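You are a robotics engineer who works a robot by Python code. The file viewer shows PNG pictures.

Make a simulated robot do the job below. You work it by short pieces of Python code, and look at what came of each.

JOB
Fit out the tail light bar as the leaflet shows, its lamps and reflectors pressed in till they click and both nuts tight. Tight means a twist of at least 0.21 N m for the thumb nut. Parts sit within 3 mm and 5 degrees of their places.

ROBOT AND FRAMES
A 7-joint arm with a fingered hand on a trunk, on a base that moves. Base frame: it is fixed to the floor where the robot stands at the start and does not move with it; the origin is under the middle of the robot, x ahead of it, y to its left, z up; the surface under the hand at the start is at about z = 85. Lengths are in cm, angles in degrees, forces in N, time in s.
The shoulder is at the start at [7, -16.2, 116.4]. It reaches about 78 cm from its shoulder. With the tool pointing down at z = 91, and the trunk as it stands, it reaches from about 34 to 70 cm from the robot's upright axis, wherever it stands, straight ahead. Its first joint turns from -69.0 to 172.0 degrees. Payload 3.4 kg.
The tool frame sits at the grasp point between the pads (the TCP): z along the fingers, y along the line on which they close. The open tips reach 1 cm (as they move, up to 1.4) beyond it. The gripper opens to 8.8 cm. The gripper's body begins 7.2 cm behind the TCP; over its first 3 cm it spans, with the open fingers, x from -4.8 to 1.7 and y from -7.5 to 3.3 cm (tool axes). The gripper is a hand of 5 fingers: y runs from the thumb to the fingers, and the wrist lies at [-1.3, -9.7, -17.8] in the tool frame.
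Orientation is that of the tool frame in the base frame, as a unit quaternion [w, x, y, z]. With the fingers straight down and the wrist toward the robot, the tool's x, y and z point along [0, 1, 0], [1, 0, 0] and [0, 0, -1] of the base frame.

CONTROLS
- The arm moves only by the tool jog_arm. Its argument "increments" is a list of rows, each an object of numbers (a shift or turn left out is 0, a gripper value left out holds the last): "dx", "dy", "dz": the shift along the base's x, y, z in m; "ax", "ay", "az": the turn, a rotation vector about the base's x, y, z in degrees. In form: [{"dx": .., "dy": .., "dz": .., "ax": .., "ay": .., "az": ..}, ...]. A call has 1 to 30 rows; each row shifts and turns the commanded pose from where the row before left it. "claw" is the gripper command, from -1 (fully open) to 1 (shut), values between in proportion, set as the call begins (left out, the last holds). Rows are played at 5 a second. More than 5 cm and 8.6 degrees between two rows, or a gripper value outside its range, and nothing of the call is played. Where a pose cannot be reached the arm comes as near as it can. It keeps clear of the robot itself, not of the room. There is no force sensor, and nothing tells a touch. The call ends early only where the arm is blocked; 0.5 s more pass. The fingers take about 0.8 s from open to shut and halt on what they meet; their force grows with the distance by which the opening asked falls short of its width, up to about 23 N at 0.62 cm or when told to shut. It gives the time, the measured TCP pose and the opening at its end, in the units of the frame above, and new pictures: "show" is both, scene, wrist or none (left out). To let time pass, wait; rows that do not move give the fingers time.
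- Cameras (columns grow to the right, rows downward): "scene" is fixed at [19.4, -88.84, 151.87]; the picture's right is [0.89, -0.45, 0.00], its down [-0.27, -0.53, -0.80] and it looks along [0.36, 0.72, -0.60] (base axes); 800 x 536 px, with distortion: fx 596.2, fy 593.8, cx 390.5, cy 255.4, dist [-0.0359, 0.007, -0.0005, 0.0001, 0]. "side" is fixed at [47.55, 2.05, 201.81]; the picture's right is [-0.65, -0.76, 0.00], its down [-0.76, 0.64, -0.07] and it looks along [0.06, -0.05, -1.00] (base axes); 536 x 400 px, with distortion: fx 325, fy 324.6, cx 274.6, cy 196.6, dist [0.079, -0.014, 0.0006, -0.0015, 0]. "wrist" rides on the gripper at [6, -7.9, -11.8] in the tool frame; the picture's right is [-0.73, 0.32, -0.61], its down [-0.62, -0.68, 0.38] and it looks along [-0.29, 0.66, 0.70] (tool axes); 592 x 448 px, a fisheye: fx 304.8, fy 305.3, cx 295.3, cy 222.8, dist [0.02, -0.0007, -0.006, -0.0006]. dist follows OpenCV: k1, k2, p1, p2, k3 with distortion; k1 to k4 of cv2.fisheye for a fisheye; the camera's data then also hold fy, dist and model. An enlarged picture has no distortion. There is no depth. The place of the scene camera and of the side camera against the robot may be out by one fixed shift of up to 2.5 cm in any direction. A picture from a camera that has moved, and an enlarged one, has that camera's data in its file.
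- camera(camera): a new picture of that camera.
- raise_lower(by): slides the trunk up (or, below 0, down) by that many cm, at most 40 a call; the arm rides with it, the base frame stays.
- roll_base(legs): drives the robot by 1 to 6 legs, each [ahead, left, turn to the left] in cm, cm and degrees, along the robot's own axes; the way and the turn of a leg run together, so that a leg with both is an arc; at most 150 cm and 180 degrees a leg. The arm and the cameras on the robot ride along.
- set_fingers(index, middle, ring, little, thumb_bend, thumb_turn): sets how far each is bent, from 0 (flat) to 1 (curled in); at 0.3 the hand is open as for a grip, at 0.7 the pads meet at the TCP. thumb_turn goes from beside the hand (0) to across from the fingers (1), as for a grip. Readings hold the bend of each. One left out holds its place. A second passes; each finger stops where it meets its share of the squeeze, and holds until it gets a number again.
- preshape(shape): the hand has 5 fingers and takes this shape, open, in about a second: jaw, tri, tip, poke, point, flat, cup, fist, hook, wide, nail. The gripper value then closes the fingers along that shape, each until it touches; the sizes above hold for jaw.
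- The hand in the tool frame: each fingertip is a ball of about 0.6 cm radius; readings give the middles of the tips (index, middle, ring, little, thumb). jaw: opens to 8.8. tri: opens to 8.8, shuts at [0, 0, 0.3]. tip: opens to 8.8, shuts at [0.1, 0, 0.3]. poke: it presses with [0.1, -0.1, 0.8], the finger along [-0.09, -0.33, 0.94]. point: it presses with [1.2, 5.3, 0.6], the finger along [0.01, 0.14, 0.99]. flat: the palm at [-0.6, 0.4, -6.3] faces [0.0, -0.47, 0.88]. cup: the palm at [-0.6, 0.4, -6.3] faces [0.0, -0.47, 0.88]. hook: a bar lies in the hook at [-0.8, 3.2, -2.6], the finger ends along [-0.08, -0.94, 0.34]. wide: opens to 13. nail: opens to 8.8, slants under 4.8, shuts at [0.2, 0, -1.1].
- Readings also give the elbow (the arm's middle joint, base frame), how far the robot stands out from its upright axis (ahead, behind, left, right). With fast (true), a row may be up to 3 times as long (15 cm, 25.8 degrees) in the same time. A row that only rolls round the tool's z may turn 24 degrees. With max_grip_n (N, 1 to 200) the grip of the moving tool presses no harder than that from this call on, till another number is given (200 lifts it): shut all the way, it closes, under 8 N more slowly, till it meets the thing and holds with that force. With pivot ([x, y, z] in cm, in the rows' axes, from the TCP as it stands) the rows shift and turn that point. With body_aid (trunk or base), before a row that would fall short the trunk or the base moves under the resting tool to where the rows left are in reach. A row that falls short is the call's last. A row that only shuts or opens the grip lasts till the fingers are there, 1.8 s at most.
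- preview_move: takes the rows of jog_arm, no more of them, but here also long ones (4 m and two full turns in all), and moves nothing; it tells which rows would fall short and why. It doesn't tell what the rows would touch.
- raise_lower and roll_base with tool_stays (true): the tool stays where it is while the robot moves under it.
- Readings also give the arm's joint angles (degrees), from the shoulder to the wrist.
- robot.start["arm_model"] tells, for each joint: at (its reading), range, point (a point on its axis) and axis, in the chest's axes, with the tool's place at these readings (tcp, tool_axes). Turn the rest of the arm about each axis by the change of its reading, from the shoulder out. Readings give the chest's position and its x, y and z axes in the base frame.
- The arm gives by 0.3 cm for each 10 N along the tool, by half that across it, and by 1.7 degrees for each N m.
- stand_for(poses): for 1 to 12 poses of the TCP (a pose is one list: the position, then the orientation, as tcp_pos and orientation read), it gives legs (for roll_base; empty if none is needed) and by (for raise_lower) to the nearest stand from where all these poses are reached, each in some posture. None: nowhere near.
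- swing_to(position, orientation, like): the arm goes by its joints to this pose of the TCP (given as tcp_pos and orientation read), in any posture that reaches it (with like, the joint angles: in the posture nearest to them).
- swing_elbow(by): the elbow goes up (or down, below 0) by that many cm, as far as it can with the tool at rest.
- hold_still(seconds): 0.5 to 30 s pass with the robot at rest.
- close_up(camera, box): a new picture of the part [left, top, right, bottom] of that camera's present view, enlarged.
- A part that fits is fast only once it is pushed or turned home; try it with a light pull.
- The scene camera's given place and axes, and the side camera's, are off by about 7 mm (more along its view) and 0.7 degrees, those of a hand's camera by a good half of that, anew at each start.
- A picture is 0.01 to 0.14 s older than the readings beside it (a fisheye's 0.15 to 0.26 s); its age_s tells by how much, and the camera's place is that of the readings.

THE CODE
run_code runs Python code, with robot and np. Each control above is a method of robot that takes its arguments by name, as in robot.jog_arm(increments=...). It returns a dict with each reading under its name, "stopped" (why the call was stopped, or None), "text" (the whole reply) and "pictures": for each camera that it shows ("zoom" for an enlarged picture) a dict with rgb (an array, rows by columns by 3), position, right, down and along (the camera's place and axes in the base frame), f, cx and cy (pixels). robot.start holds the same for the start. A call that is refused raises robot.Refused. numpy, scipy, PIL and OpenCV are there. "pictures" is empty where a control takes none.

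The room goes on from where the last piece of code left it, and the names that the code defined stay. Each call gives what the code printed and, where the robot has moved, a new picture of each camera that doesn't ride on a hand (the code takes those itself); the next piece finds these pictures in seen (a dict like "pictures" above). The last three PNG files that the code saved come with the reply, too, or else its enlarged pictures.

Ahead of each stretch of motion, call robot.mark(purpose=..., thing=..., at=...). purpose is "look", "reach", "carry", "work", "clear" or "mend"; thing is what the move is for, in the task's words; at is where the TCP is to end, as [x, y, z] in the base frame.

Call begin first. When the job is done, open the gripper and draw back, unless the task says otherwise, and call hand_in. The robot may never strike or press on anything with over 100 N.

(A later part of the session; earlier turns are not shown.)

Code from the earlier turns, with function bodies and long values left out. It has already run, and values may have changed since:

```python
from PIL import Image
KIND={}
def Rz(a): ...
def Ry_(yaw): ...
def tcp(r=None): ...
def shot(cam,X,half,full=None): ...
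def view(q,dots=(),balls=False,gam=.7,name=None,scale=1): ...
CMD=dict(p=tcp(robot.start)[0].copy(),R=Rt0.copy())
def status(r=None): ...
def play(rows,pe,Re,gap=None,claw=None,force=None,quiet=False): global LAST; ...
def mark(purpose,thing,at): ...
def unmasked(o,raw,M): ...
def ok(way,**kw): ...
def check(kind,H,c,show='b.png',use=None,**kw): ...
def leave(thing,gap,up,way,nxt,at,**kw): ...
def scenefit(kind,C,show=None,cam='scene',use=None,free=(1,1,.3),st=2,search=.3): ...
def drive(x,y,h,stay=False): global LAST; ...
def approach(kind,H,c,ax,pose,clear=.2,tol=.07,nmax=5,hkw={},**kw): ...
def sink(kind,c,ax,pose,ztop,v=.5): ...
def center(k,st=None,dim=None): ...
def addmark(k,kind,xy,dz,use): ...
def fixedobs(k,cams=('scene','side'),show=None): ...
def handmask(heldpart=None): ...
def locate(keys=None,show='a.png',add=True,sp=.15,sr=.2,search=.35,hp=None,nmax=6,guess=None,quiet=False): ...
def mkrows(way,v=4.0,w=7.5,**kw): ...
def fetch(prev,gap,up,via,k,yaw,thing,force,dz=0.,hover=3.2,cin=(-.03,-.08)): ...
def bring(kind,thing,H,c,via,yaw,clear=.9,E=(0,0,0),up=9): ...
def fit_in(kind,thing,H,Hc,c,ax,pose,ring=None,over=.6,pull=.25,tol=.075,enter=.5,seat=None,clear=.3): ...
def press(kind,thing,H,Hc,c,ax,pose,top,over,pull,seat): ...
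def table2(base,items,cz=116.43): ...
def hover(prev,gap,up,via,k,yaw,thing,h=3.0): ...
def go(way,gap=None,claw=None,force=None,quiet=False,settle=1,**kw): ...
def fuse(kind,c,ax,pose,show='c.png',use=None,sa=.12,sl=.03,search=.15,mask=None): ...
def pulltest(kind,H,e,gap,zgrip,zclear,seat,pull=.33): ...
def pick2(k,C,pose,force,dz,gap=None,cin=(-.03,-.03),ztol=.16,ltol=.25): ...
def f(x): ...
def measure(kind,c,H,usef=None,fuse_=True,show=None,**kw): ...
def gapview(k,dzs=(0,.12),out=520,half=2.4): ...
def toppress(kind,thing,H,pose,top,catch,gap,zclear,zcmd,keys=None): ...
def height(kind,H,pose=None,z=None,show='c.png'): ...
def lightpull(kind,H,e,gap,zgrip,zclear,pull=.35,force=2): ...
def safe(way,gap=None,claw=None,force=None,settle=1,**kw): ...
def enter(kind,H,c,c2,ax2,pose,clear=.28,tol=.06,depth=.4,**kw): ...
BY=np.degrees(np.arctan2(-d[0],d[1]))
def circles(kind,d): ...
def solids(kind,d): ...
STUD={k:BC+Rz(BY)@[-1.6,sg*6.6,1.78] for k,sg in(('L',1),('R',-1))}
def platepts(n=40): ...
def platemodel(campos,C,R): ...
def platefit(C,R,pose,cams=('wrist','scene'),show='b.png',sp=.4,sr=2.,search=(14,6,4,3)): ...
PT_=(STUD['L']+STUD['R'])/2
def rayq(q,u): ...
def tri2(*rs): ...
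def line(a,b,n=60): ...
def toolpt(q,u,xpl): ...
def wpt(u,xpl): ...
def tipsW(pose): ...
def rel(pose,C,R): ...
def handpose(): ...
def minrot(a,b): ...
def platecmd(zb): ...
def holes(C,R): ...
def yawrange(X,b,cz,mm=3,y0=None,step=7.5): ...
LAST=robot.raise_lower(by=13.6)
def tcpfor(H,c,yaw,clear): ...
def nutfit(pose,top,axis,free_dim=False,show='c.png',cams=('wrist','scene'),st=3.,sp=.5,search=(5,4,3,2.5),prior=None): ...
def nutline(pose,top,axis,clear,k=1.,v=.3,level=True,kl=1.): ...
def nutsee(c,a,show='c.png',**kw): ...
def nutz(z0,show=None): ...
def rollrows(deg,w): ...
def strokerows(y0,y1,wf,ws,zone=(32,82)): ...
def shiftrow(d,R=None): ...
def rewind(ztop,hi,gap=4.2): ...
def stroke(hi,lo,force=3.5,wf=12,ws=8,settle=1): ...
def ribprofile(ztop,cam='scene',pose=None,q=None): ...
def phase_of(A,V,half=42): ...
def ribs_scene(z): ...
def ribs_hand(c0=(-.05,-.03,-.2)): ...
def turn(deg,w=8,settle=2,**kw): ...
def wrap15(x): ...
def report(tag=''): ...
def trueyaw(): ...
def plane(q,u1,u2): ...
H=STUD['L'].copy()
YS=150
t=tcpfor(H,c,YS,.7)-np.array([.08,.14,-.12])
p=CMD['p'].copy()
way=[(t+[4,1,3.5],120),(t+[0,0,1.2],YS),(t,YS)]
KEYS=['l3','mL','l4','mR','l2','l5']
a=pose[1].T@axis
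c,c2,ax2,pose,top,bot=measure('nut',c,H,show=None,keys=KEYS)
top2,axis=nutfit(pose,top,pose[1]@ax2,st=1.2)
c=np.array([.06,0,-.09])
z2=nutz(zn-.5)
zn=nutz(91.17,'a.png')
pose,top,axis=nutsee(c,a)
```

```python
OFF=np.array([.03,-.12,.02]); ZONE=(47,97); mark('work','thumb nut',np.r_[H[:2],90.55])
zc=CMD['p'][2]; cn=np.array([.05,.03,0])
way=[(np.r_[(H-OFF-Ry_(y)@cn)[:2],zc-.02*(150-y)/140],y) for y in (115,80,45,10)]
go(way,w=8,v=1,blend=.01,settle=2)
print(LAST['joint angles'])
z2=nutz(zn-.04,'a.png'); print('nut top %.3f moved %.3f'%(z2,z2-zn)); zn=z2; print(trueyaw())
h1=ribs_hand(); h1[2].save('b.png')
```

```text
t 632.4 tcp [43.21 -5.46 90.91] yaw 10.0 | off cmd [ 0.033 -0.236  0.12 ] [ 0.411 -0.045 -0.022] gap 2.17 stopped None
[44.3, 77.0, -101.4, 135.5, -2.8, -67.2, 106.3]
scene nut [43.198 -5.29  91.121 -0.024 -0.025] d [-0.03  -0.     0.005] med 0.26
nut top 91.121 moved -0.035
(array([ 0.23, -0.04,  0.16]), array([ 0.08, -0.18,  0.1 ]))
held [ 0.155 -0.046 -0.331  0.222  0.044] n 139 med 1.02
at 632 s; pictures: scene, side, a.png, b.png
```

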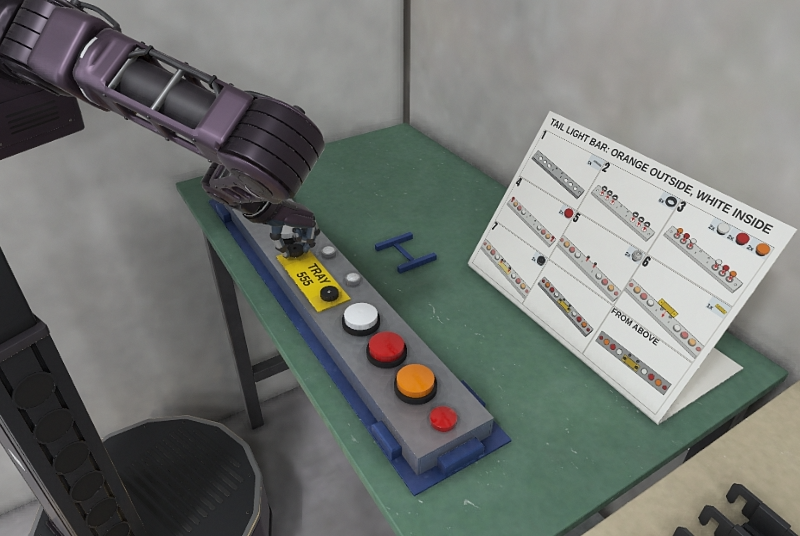

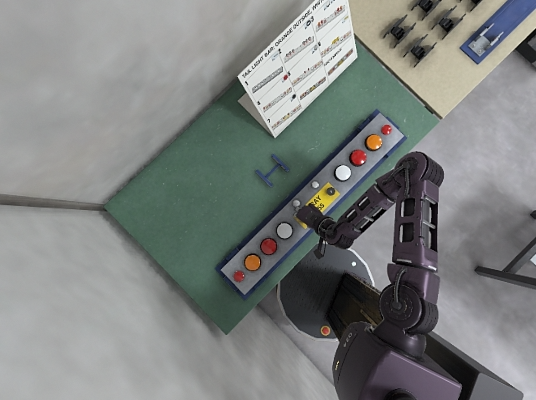

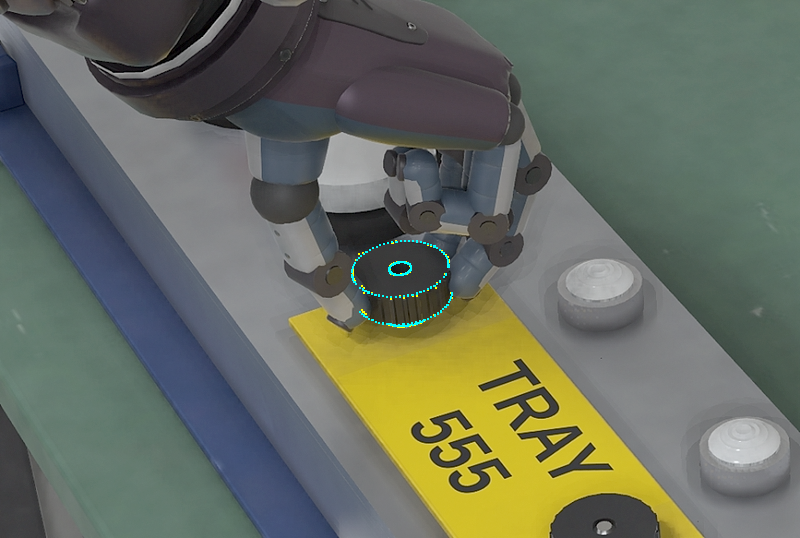

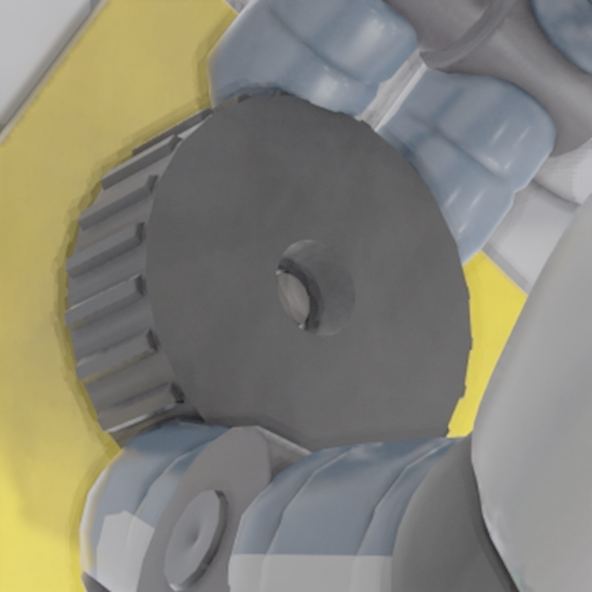

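```python
OFF=np.array([.05,-.15,.04])
assert robot.preview_move(increments=(rollrows(177,15)+rollrows(-180,15))[:30])['text'].startswith('every row')
for i in range(4):
    rewind(zn-.02,187); g=stroke(187,7); status()
    z2=nutz(zn-.045,'a.png'); print('nut top %.3f moved %.3f'%(z2,z2-zn),g); mv=zn-z2; zn=z2
    if mv<.03: break
```

```text
t 643.1 tcp [43.21 -5.25 90.9 ] yaw 7.1 | off cmd [ 0.032 -0.11   0.059] [ 0.096 -0.238  0.057] gap 2.18 stopped None
scene nut [43.195 -5.29  91.073 -0.005  0.07 ] d [-0.033 -0.    -0.003] med 0.26
nut top 91.073 moved -0.048 2.23
t 653.4 tcp [43.2  -5.3  90.91] yaw 6.9 | off cmd [ 0.022 -0.16   0.117] [ 0.4    0.106 -0.105] gap 2.2 stopped None
scene nut [43.197 -5.29  91.028  0.006 -0.073] d [-0.031 -0.    -0.   ] med 0.25
nut top 91.028 moved -0.045 2.12
t 664.0 tcp [43.29 -5.19 90.93] yaw 6.6 | off cmd [ 0.112 -0.05   0.182] [ 0.419 -0.218 -0.353] gap 2.03 stopped None
scene nut [43.194 -5.29  90.979 -0.044 -0.004] d [-0.034 -0.    -0.004] med 0.25
nut top 90.979 moved -0.049 2.16
t 674.5 tcp [43.33 -5.25 90.83] yaw 6.9 | off cmd [ 0.152 -0.11   0.131] [ 0.172 -0.152 -0.105] gap 1.86 stopped None
scene nut [43.195 -5.29  90.929  0.054 -0.016] d [-0.033 -0.    -0.004] med 0.25
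nut top 90.929 moved -0.049 2.11
at 674 s; pictures: scene, side, a.png
```

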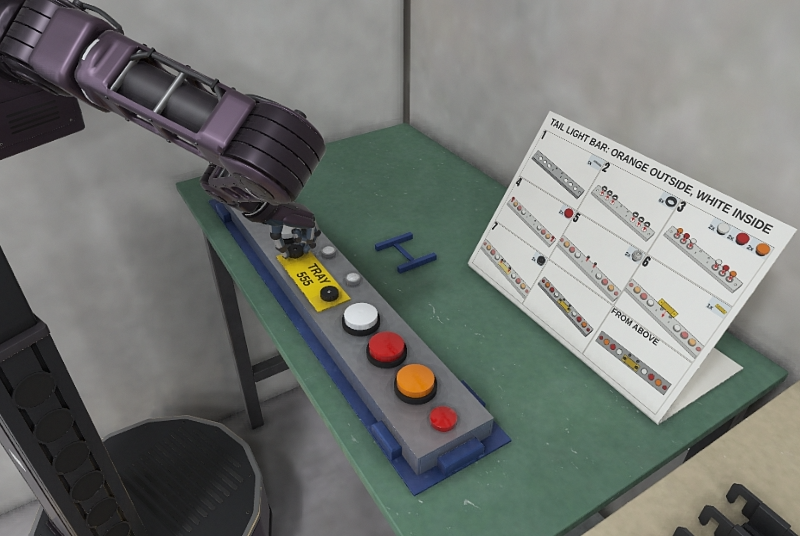

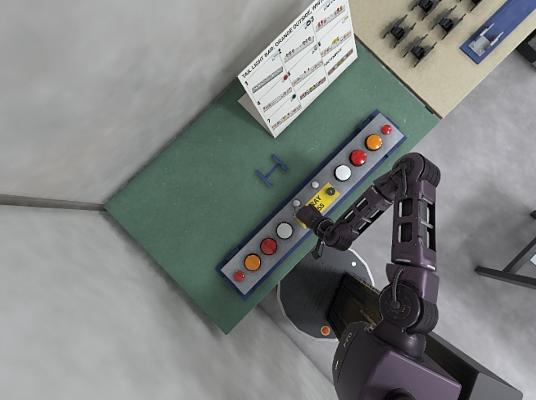

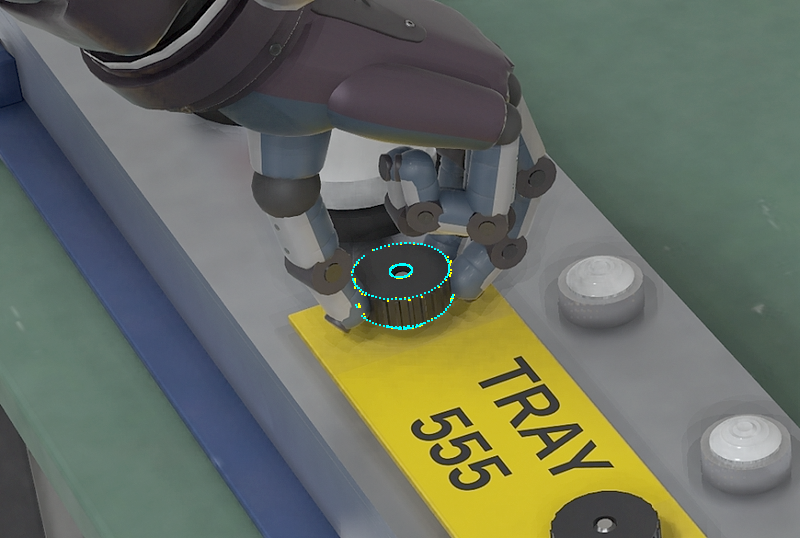

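```python
for i in range(4):
    rewind(zn-.03,187); g=stroke(187,7 if i<3 else 9,settle=1 if i<3 else 2); status()
    z2=nutz(zn-.045,'a.png'); print('nut top %.3f moved %.3f'%(z2,z2-zn),g); mv=zn-z2; zn=z2
    if mv<.03: break
ph=report(); h1=ribs_hand(); h1[2].save('b.png')
```

```text
t 685.0 tcp [43.15 -5.38 90.81] yaw 6.8 | off cmd [-0.028 -0.24   0.171] [ 0.561  0.115 -0.191] gap 1.84 stopped None
scene nut [43.195 -5.29  90.876  0.081 -0.021] d [-0.032 -0.    -0.008] med 0.26
nut top 90.876 moved -0.053 2.21
t 696.1 tcp [43.13 -5.23 90.72] yaw 6.8 | off cmd [-0.048 -0.09   0.134] [-0.01   0.162 -0.191] gap 2.17 stopped None
scene nut [43.193 -5.29  90.839 -0.153  0.001] d [-0.034 -0.     0.007] med 0.26
nut top 90.839 moved -0.038 2.21
t 706.6 tcp [43.14 -5.31 90.67] yaw 6.8 | off cmd [-0.038 -0.17   0.121] [ 0.172 -0.152 -0.191] gap 2.25 stopped None
scene nut [43.194 -5.29  90.783  0.053 -0.097] d [-0.033 -0.    -0.01 ] med 0.49
nut top 90.783 moved -0.055 2.08
t 717.8 tcp [43.25 -5.26 90.64] yaw 8.9 | off cmd [ 0.072 -0.12   0.147] [ 0.261 -0.223 -0.078] gap 1.9 stopped None
scene nut [43.198 -5.29  90.738 -0.054  0.055] d [-0.029  0.     0.   ] med 0.28
nut top 90.738 moved -0.045 2.04
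 t 717.8 yaw cmd 9.0 lag -0.08 gap 1.9 tips x [ 0.66 -0.66 -0.25] y [ 1.58  1.58 -1.85] rib 6.9 (0.38)
held [ 0.022 -0.003 -0.141  0.069  0.005] n 148 med 1.02
at 718 s; pictures: scene, side, a.png, b.png
```

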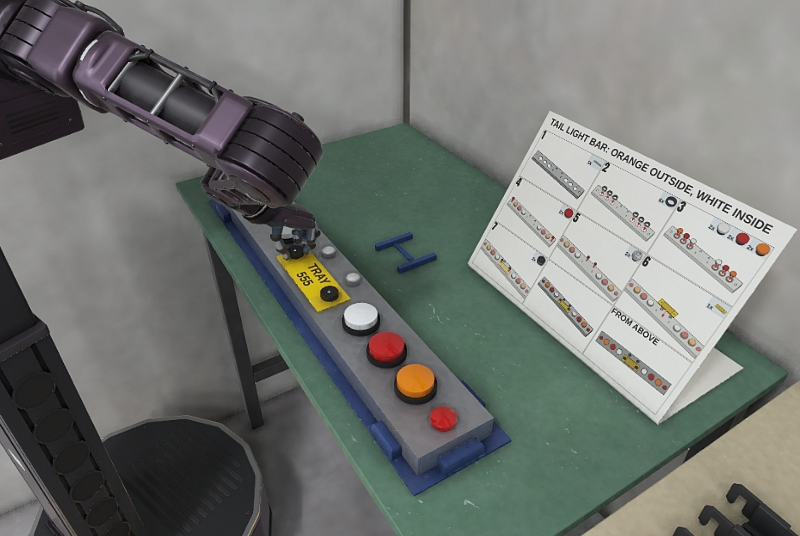

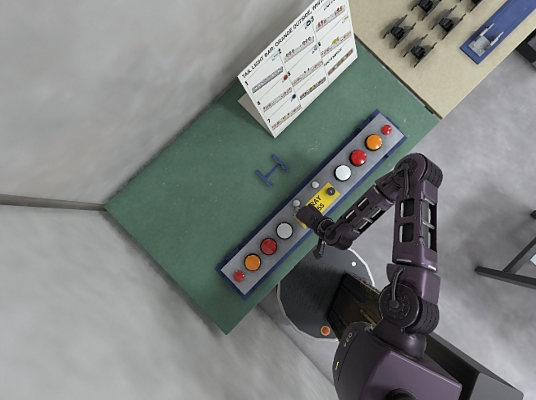

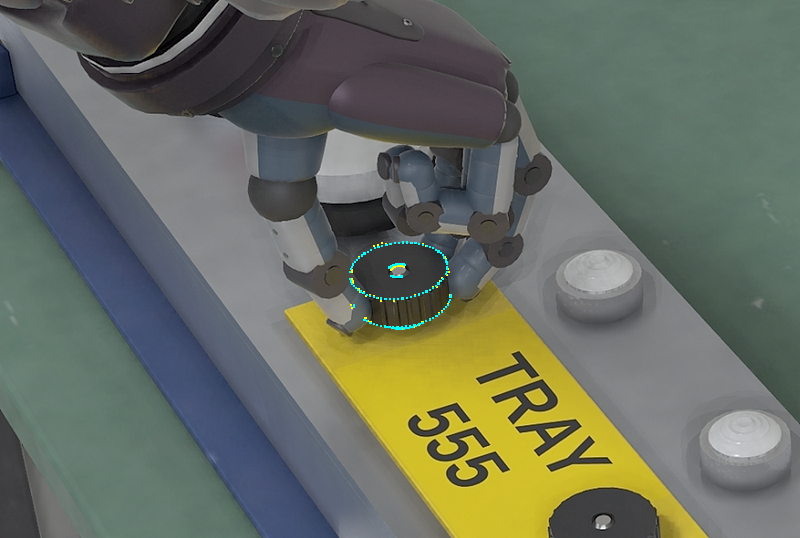

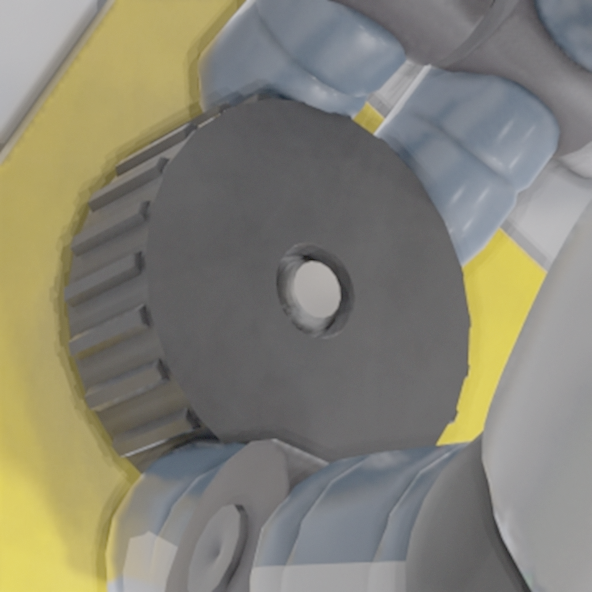

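```python
OFF=np.array([.05,-.14,.1]); mark('work','thumb nut',np.r_[H[:2],zn-.22])
rewind(zn,182); play([{}],CMD['p'],CMD['R'],quiet=True); ph=report('open'); y0=trueyaw(); print(y0)
play([{}]*2,CMD['p'],CMD['R'],claw=1.,force=18,quiet=True); tot=0
for dg in (12,10,10,10,8,8,7):
    turn(dg,w=4); p2=report('turned'); d=(ph-p2+2)%15-2; tot+=d; ty=trueyaw(); print('   nut turned %.1f total %.1f'%(d,tot),ty); ph=p2
    if ty[0][2]-y0[0][2]>.85 and tot>28: break
h1=ribs_hand(); h1[2].save('b.png')
```

```text
open t 723.4 yaw cmd -178.0 lag -0.06 gap 4.18 tips x [ 0.64 -0.72 -0.09] y [ 2.74  2.67 -2.75] rib 7.1 (0.38)
(array([ 0.21,  0.04, -0.06]), array([-0.02, -0.16, -0.02]))
turned t 726.7 yaw cmd 170.0 lag 0.18 gap 1.74 tips x [ 0.75 -0.68 -0.06] y [ 1.27  1.52 -1.78] rib 2.6 (0.34)
   nut turned 4.5 total 4.5 (array([ 0.07, -0.05,  0.24]), array([-0.03, -0.19, -0.02]))
turned t 728.0 yaw cmd 160.0 lag -0.11 gap 1.81 tips x [ 0.75 -0.88 -0.04] y [ 1.27  1.45 -1.64] rib 7.4 (0.39)
   nut turned 10.2 total 14.7 (array([0.15, 0.28, 0.26]), array([-0.01, -0.21, -0.02]))
turned t 729.3 yaw cmd 150.0 lag 0.16 gap 1.84 tips x [ 0.75 -0.88 -0.05] y [ 1.27  1.45 -1.69] rib 14.9 (0.36)
   nut turned 7.5 total 22.2 (array([-0.02,  0.37,  0.19]), array([-0.06, -0.22, -0.04]))
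turned t 731.0 yaw cmd 140.0 lag 0.05 gap 1.86 tips x [ 0.75 -0.88 -0.05] y [ 1.27  1.43 -1.69] rib 10.7 (0.45)
   nut turned 4.2 total 26.4 (array([-0.03,  0.05,  0.17]), array([ 0.02, -0.12, -0.05]))
turned t 732.2 yaw cmd 132.0 lag 0.31 gap 1.74 tips x [ 0.75 -0.88 -0.14] y [ 1.27  1.43 -1.71] rib 7.5 (0.44)
   nut turned 3.2 total 29.6 (array([-0.13,  0.14,  0.36]), array([-0.02, -0.19, -0.04]))
turned t 733.6 yaw cmd 124.0 lag 0.30 gap 1.76 tips x [ 0.75 -0.88 -0.1 ] y [ 1.27  1.43 -1.66] rib 3.4 (0.33)
   nut turned 4.1 total 33.7 (array([0.06, 0.36, 0.4 ]), array([-0.05, -0.2 , -0.04]))
turned t 734.9 yaw cmd 117.0 lag 0.29 gap 1.73 tips x [ 0.75 -0.85 -0.1 ] y [ 1.27  1.46 -1.66] rib 3.3 (0.42)
   nut turned 0.1 total 33.8 (array([0.03, 0.31, 0.29]), array([-0.07, -0.14, -0.04]))
held [-0.177  0.027 -0.269  0.15  -0.234] n 133 med 0.57
at 735 s; pictures: scene, side, b.png
```

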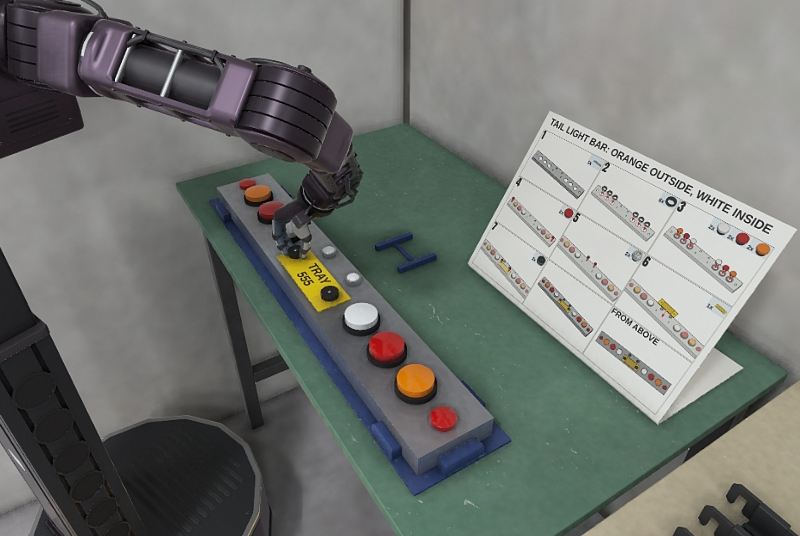

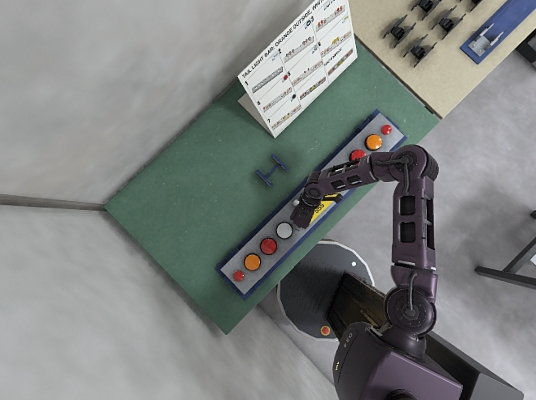

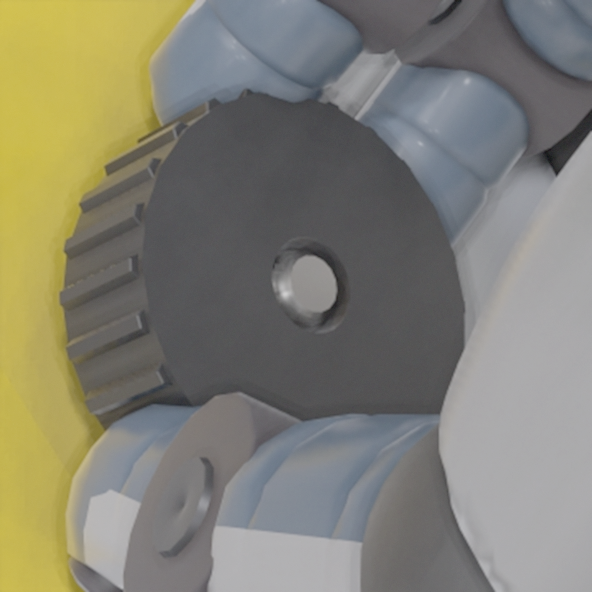

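```python
y1=ty
play([{}]*2,CMD['p'],CMD['R'],gap=4.2,quiet=True); p2=report('open'); y2=trueyaw(); print('nut turned back',wrap15(p2-ph),y1,y2,'spring-back',y1[0][2]-y2[0][2],'-> N m',(y1[0][2]-y2[0][2])/1.7)
h1=ribs_hand(); h1[2].save('b.png'); ph=p2
```

```text
open t 736.7 yaw cmd 117.0 lag -0.04 gap 4.21 tips x [ 0.68 -0.68  0.02] y [ 2.72  2.72 -2.83] rib 2.4 (0.38)
nut turned back -0.924029944954766 (array([0.03, 0.31, 0.29]), array([-0.07, -0.14, -0.04])) (array([-0.08, -0.05, -0.09]), array([ 0.04, -0.1 , -0.  ])) spring-back 0.38 -> N m 0.2235294117647059
held [-0.037  0.    -0.26  -0.121  0.04 ] n 138 med 0.58
at 737 s; pictures: scene, side, b.png
```

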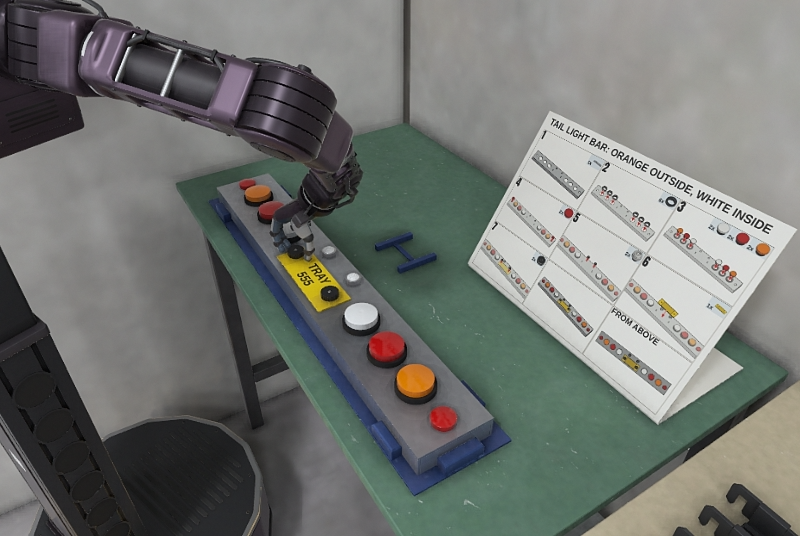

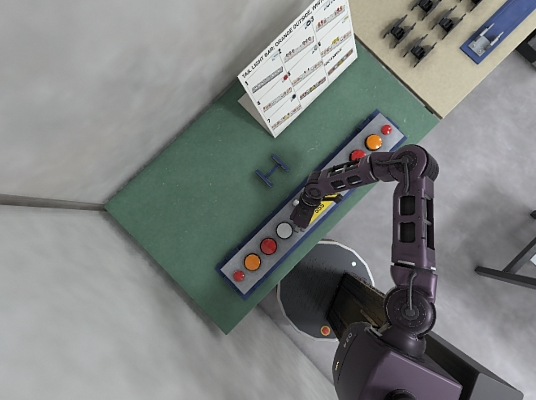

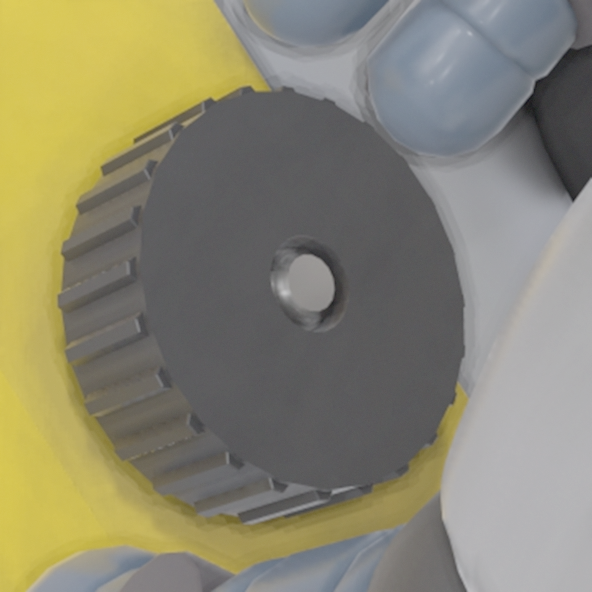

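```python
mark('work','thumb nut',np.r_[H[:2],zn-.18])
P=CMD['p']+[0,0,.06]
play([shiftrow([0,0,.06])]+rollrows(48,12)+[{}]*3,P,Ry_(165),quiet=True); ph=report('open'); y0=trueyaw(); print(y0)
play([{}]*2,CMD['p'],CMD['R'],claw=1.,force=23,quiet=True); tot2=0
for dg in (14,8,8,7,7):
    turn(dg,w=4); p2=report('turned'); d=(ph-p2+3)%15-3; tot2+=d; ty=trueyaw(); print('   nut turned %.1f total %.1f'%(d,tot2),ty); ph=p2
    if ty[0][2]-y0[0][2]>.7 and tot2>8 or tot2>15: break
h1=ribs_hand(); h1[2].save('b.png')
```

```text
open t 738.8 yaw cmd 165.0 lag -0.11 gap 4.16 tips x [ 0.68 -0.68  0.02] y [ 2.72  2.72 -2.83] rib 2.0 (0.37)
(array([-0.11,  0.21,  0.04]), array([-0.01, -0.11,  0.04]))
turned t 742.3 yaw cmd 151.0 lag 0.02 gap 1.61 tips x [ 0.69 -0.65 -0.39] y [ 1.32  1.39 -1.74] rib 2.2 (0.40)
   nut turned -0.2 total -0.2 (array([-0.18,  0.28,  0.23]), array([-0.06, -0.17, -0.  ]))
turned t 743.6 yaw cmd 143.0 lag 0.34 gap 1.53 tips x [ 0.79 -0.47 -0.39] y [ 1.26  1.46 -1.74] rib 1.6 (0.37)
   nut turned 0.6 total 0.4 (array([-0.09,  0.62,  0.59]), array([-0.04, -0.12,  0.01]))
turned t 745.3 yaw cmd 135.0 lag 0.54 gap 1.47 tips x [ 1.03 -0.35 -0.33] y [ 1.18  1.45 -1.75] rib 12.0 (0.41)
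   nut turned 4.6 total 5.0 (array([0.09, 0.23, 0.46]), array([0.05, 0.04, 0.01]))
turned t 746.7 yaw cmd 128.0 lag 0.64 gap 1.52 tips x [ 0.72 -0.89 -0.28] y [ 1.59  1.11 -1.59] rib 4.3 (0.41)
   nut turned 7.7 total 12.7 (array([ 0.07, -0.09,  0.62]), array([ 0.23,  0.05, -0.01]))
turned t 748.4 yaw cmd 121.0 lag -0.73 gap 1.26 tips x [ 0.86 -0.71 -0.15] y [ 1.51  0.19 -1.17] rib 5.6 (0.44)
   nut turned -1.3 total 11.4 (array([ 0.47, -0.63, -0.55]), array([ 0.98,  0.47, -0.01]))
held [-0.071 -0.218 -0.085  0.056 -0.081] n 64 med 1.26
at 748 s; pictures: scene, side, b.png
```

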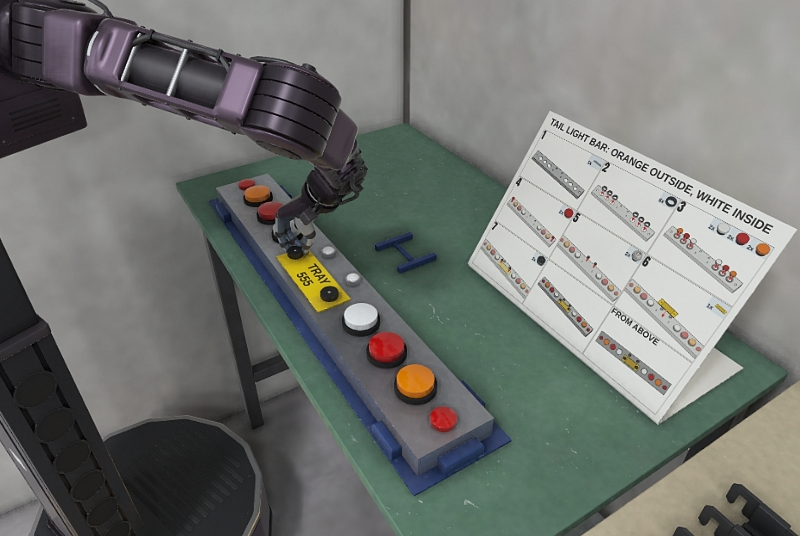

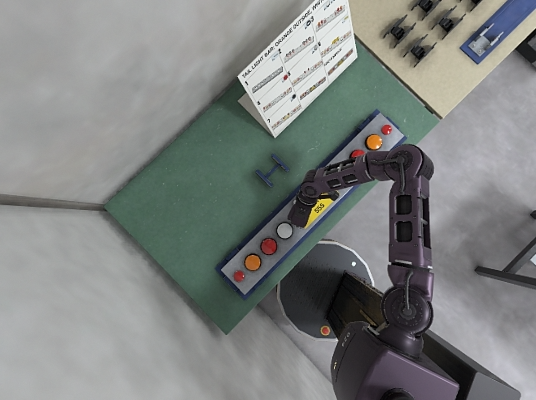

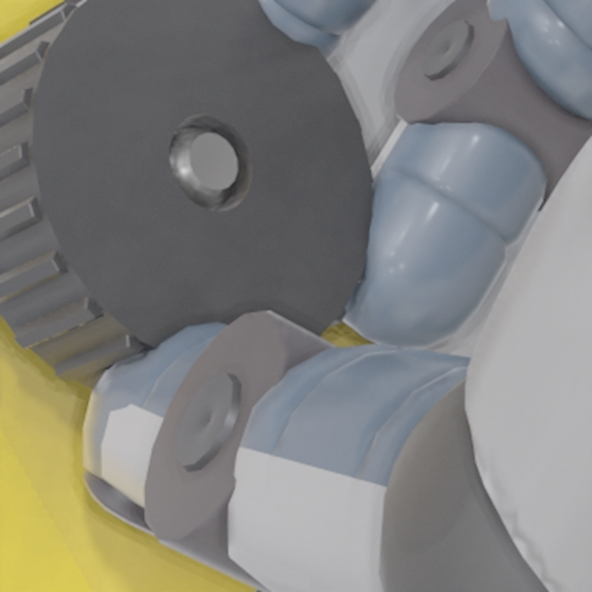

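```python
status(); mark('clear','thumb nut',np.r_[H[:2],zn-.18])
play([{}]*3,CMD['p'],CMD['R'],gap=4.2); p2=report('open'); y2=trueyaw(); print('nut turned back',wrap15(p2-ph),y2); ph=p2
zL=nutz(zn,'a.png')
for k in ['mL','mR','l4','l6','f7','l1']: scenefit(KIND[k],center(k),free=(1,1,.01),st=.3)
h1=ribs_hand(); h1[2].save('b.png')
```

```text
t 748.4 tcp [44.01 -4.75 90.58] yaw 120.3 | off cmd [0.832 0.4   0.102] [ 0.435 -0.712 -0.731] gap 1.26 stopped None
t 750.2 tcp [43.08 -5.18 90.54] yaw 120.9 | off cmd [-0.098 -0.03   0.062] [ 0.     0.    -0.148] gap 4.26 stopped None
open t 750.2 yaw cmd 121.0 lag -0.15 gap 4.26 tips x [ 0.84 -0.65  0.  ] y [ 2.64  2.73 -2.87] rib 5.7 (0.44)
nut turned back 0.10006960250583496 (array([ 0.06, -0.01, -0.11]), array([ 0.07, -0.06,  0.02]))
scene nut [43.178 -5.29  90.713  0.063  0.046] d [-0.05  -0.    -0.025] med 0.26
scene small [48.602 -7.041 89.898  0.001  0.014] d [-0.065 -0.042  0.   ] med 0.26
scene small [ 49.279 -16.     89.898   0.01    0.005] d [-0.054 -0.032  0.   ] med 0.5
scene lamp [ 46.276 -25.768  90.918  -0.01   -0.026] d [-0.069 -0.059 -0.   ] med 0.24
scene lamp [ 47.384 -40.716  90.918  -0.008   0.041] d [-0.063 -0.071 -0.   ] med 0.25
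scene refl [ 47.872 -47.193  89.798   0.002  -0.015] d [-0.058 -0.066 -0.   ] med 0.25
scene lamp [43.099 17.085 90.918  0.047 -0.042] d [-0.073 -0.052 -0.   ] med 0.25
held [ 0.042 -0.048 -0.22   0.147  0.081] n 144 med 0.53
at 750 s; pictures: scene, side, a.png, b.png
```

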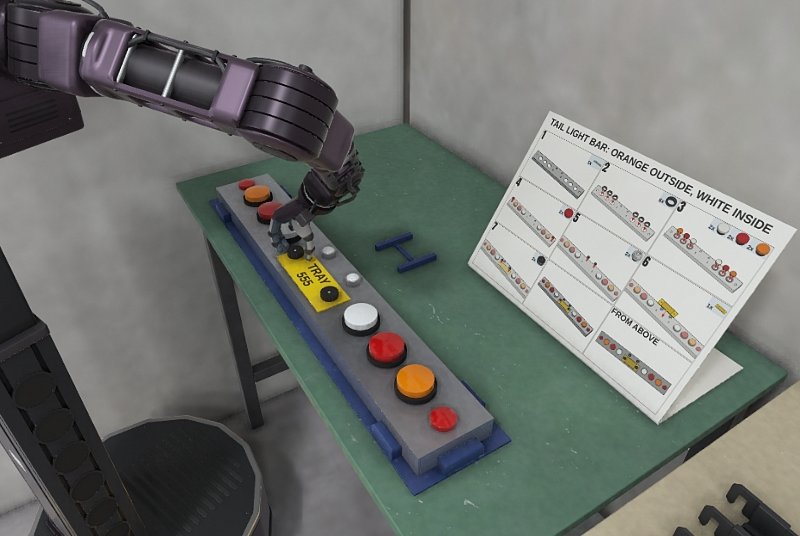

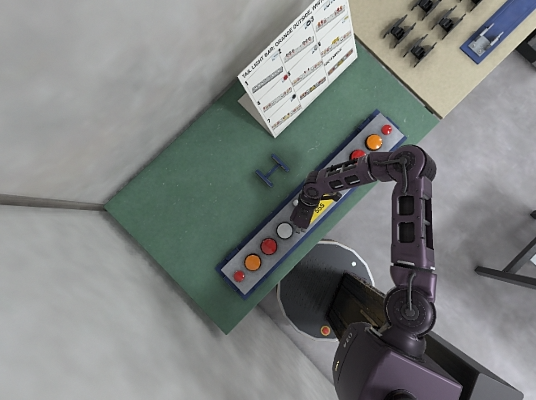

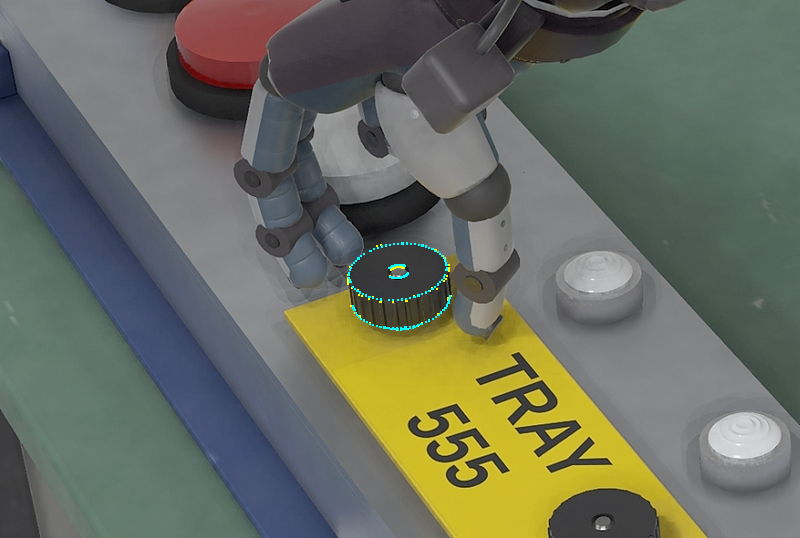

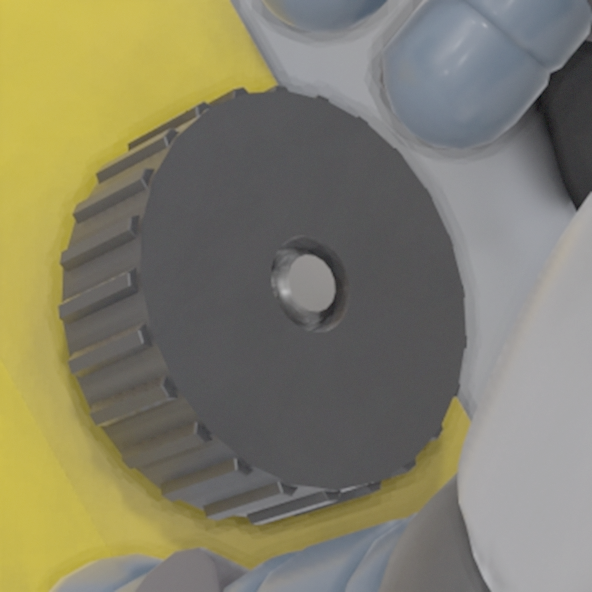

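```python
mark('mend','thumb nut',np.r_[H[:2],zn-.2]); NXY=np.array([-.065,-.04])
d=np.array([-.04,-.06,0]); P=CMD['p']+d
play([shiftrow(d)]+rollrows(39,12)+[{}]*3,P,Ry_(160),quiet=True); ph=report('open'); y0=trueyaw(); print(y0)
play([{}]*2,CMD['p'],CMD['R'],claw=1.,force=20,quiet=True); tot3=0
for dg in (16,7):
    turn(dg,w=4); p2=report('turned'); d=(ph-p2+3)%15-3; tot3+=d; ty=trueyaw(); print('   nut turned %.1f total %.1f'%(d,tot3),ty); ph=p2
h1=ribs_hand(); h1[2].save('b.png')
```

```text
open t 752.1 yaw cmd 160.0 lag -0.20 gap 4.25 tips x [ 0.84 -0.65  0.  ] y [ 2.64  2.73 -2.87] rib 5.9 (0.37)
(array([ 0.25,  0.1 , -0.2 ]), array([ 0.1 , -0.05,  0.03]))
turned t 755.9 yaw cmd 144.0 lag 0.26 gap 1.75 tips x [ 0.79 -0.72 -0.45] y [ 1.47  1.44 -1.56] rib 6.1 (0.40)
   nut turned -0.3 total -0.3 (array([0.1 , 0.29, 0.25]), array([ 0.12, -0.08,  0.02]))
turned t 757.3 yaw cmd 137.0 lag 0.39 gap 1.79 tips x [ 0.71 -0.84 -0.45] y [ 1.47  1.5  -1.56] rib 5.6 (0.41)
   nut turned 0.6 total 0.3 (array([0.06, 0.06, 0.47]), array([ 0.14, -0.07, -0.01]))
held [ 0.036  0.051 -0.234  0.084  0.099] n 145 med 0.81
at 757 s; pictures: scene, side, b.png
```

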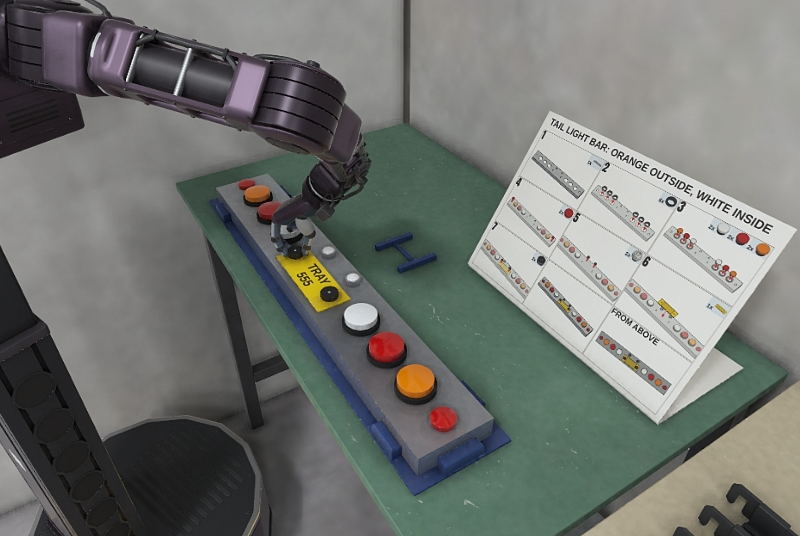

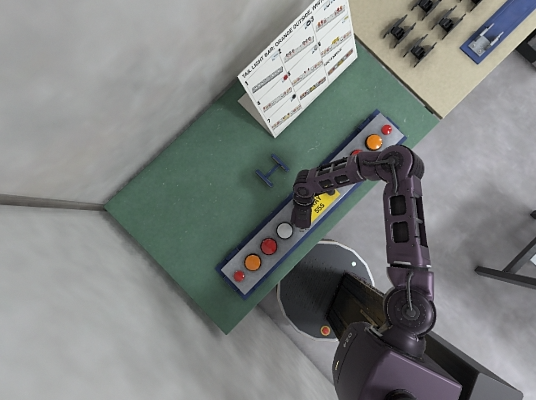

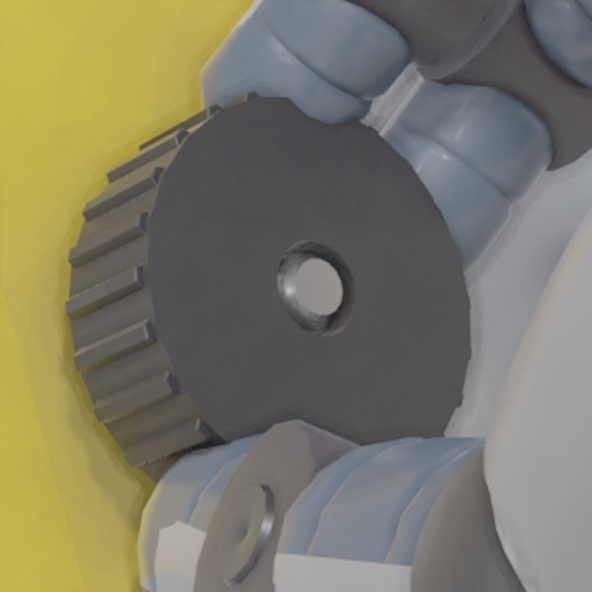

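```python
y1=ty; mark('clear','thumb nut',[48,-2,106])
play([{}]*2,CMD['p'],CMD['R'],gap=4.4,quiet=True); p2=report('open'); y2=trueyaw(); print('nut turned back',wrap15(p2-ph),y1,y2,'spring-back',y1[0][2]-y2[0][2],'-> N m',(y1[0][2]-y2[0][2])/1.7)
assert y1[0][2]-y2[0][2]>.42
p=CMD['p'].copy()
safe([(p+[0,0,4.],None)],v=2.5,settle=0) if False else None
way=[(p+[0,0,5.],None),(p+[3,1,15],120)]
rows,pe,Re=mkrows(way); print(len(rows),ok(way))
play(rows[:3],CMD['p'],CMD['R'],quiet=True) if False else None
go(way,settle=1); play([{}],CMD['p'],CMD['R'],claw=-1.,force=200)
```

```text
open t 758.8 yaw cmd 137.0 lag -0.08 gap 4.4 tips x [ 0.65 -0.7  -0.11] y [ 2.86  2.83 -2.92] rib 6.0 (0.38)
nut turned back 0.4158233773845321 (array([0.06, 0.06, 0.47]), array([ 0.14, -0.07, -0.01])) (array([0.01, 0.04, 0.02]), array([ 0.12, -0.11,  0.03])) spring-back 0.44999999999999996 -> N m 0.2647058823529412
7 True
t 760.6 tcp [ 46.19  -4.43 105.6 ] yaw 119.9 | off cmd [ 0.052 -0.22   0.122] [-0.03   0.111 -0.093] gap 4.4 stopped None
t 765.8 tcp [ 46.19  -4.43 105.58] yaw 119.9 | off cmd [ 0.052 -0.22   0.102] [-0.03   0.111 -0.093] gap 8.13 stopped None
at 766 s; pictures: scene, side, 2051_zoom.png, 2053_zoom.png
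```

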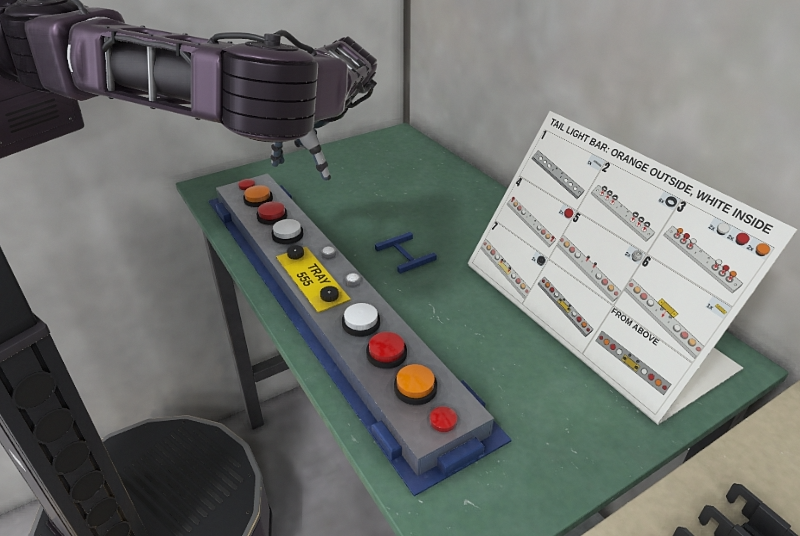

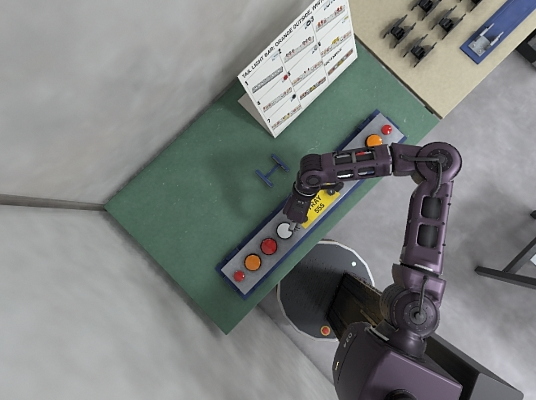

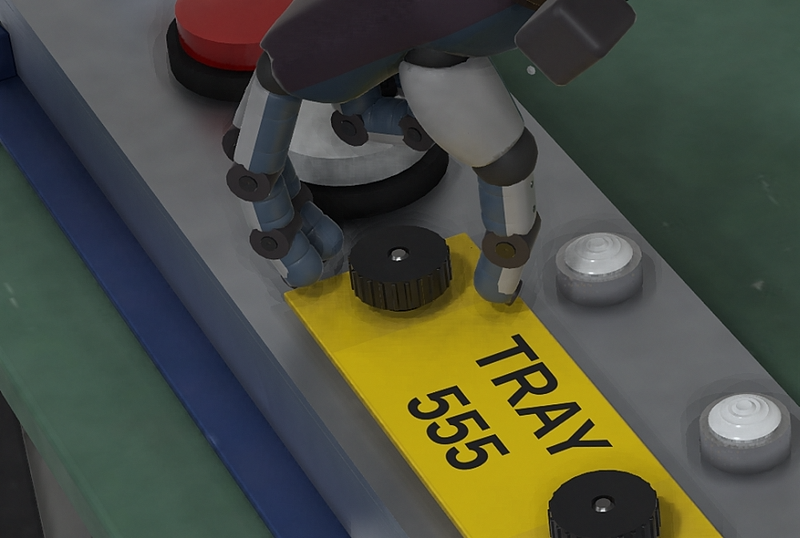

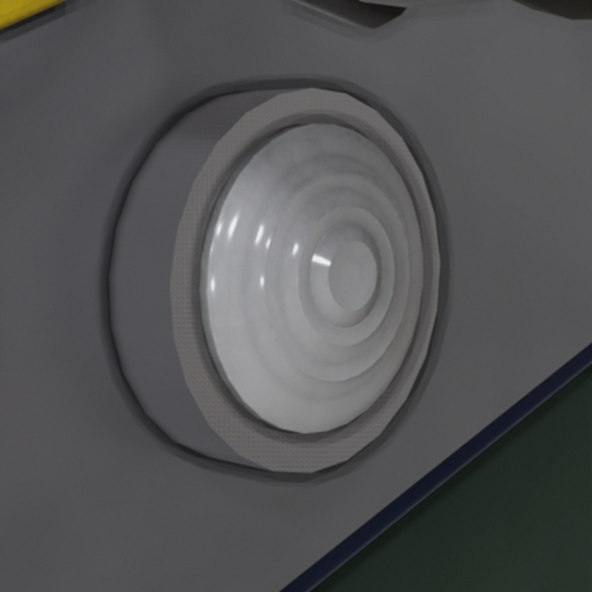

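```python
sh=np.array([-.035,-.04,0])
for k in ['f0','l1','l2','l3','mL','mR','l4','l5','l6','f7']:
    import io,contextlib
    with contextlib.redirect_stdout(io.StringIO()): x=scenefit(KIND[k],center(k)+sh,free=(.02,.02,.5),st=1)
    print(k,'height over bar %.2f'%(x[2]-89.0),'tilt',x[3:].round(1))
for s in 'LR':
    H=STUD[s]+sh; NXY=np.array([-.035,0.]); z=nutz(90.75); print(s,'nut top',z,'ribs',ribs_scene(z))
Cp,Rp=platefit(np.r_[PT_[:2],89.3],Rz(BY),tcp(),cams=('scene',),show=None,sp=.2,sr=.5); print('plate off its place',Cp-np.r_[PT_[:2],89.3]-sh)
view(shot('scene',[45,-12,90],20),name='a.png',scale=1.4)
view(shot('scene',[44,-12,90],7),name='b.png',scale=1.2)
z=robot.close_up(camera='scene',box=[580,295,700,400])['pictures']['zoom']; Image.fromarray(z['rgb']).save('c.png')
```

```text
f0 height over bar 0.81 tilt [ 0.2 -0.4]
l1 height over bar 1.91 tilt [ 0.1 -0.2]
l2 height over bar 1.90 tilt [0.  0.1]
l3 height over bar 1.90 tilt [ 0.1 -0. ]
mL height over bar 0.89 tilt [0.1 0.1]
mR height over bar 0.90 tilt [-0.1  0. ]
l4 height over bar 1.90 tilt [-0.1 -0.1]
l5 height over bar 1.88 tilt [-0.   0.2]
l6 height over bar 1.87 tilt [0.  0.1]
f7 height over bar 0.75 tilt [-0.  -0.1]
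scene nut [43.172 -5.33  90.744 -0.063 -0.018] d [-0.021 -0.    -0.006] med 0.28
L nut top 90.74359518465252 ribs (np.float64(5.878622674340444), np.float64(0.3647143855622648))
scene nut [ 44.134 -18.494  90.746  -0.033  -0.02 ] d [-0.032 -0.    -0.004] med 0.28
R nut top 90.74616078271973 ribs (np.float64(13.078010091986313), np.float64(0.4055851804383988))
plate [ 43.608 -11.786  89.234] rot [-0.05  0.11  4.02] [('scene', 109, 0.21)]
plate off its place [-0.072  0.126 -0.066]
at 776 s; pictures: a.png, b.png, c.png
```

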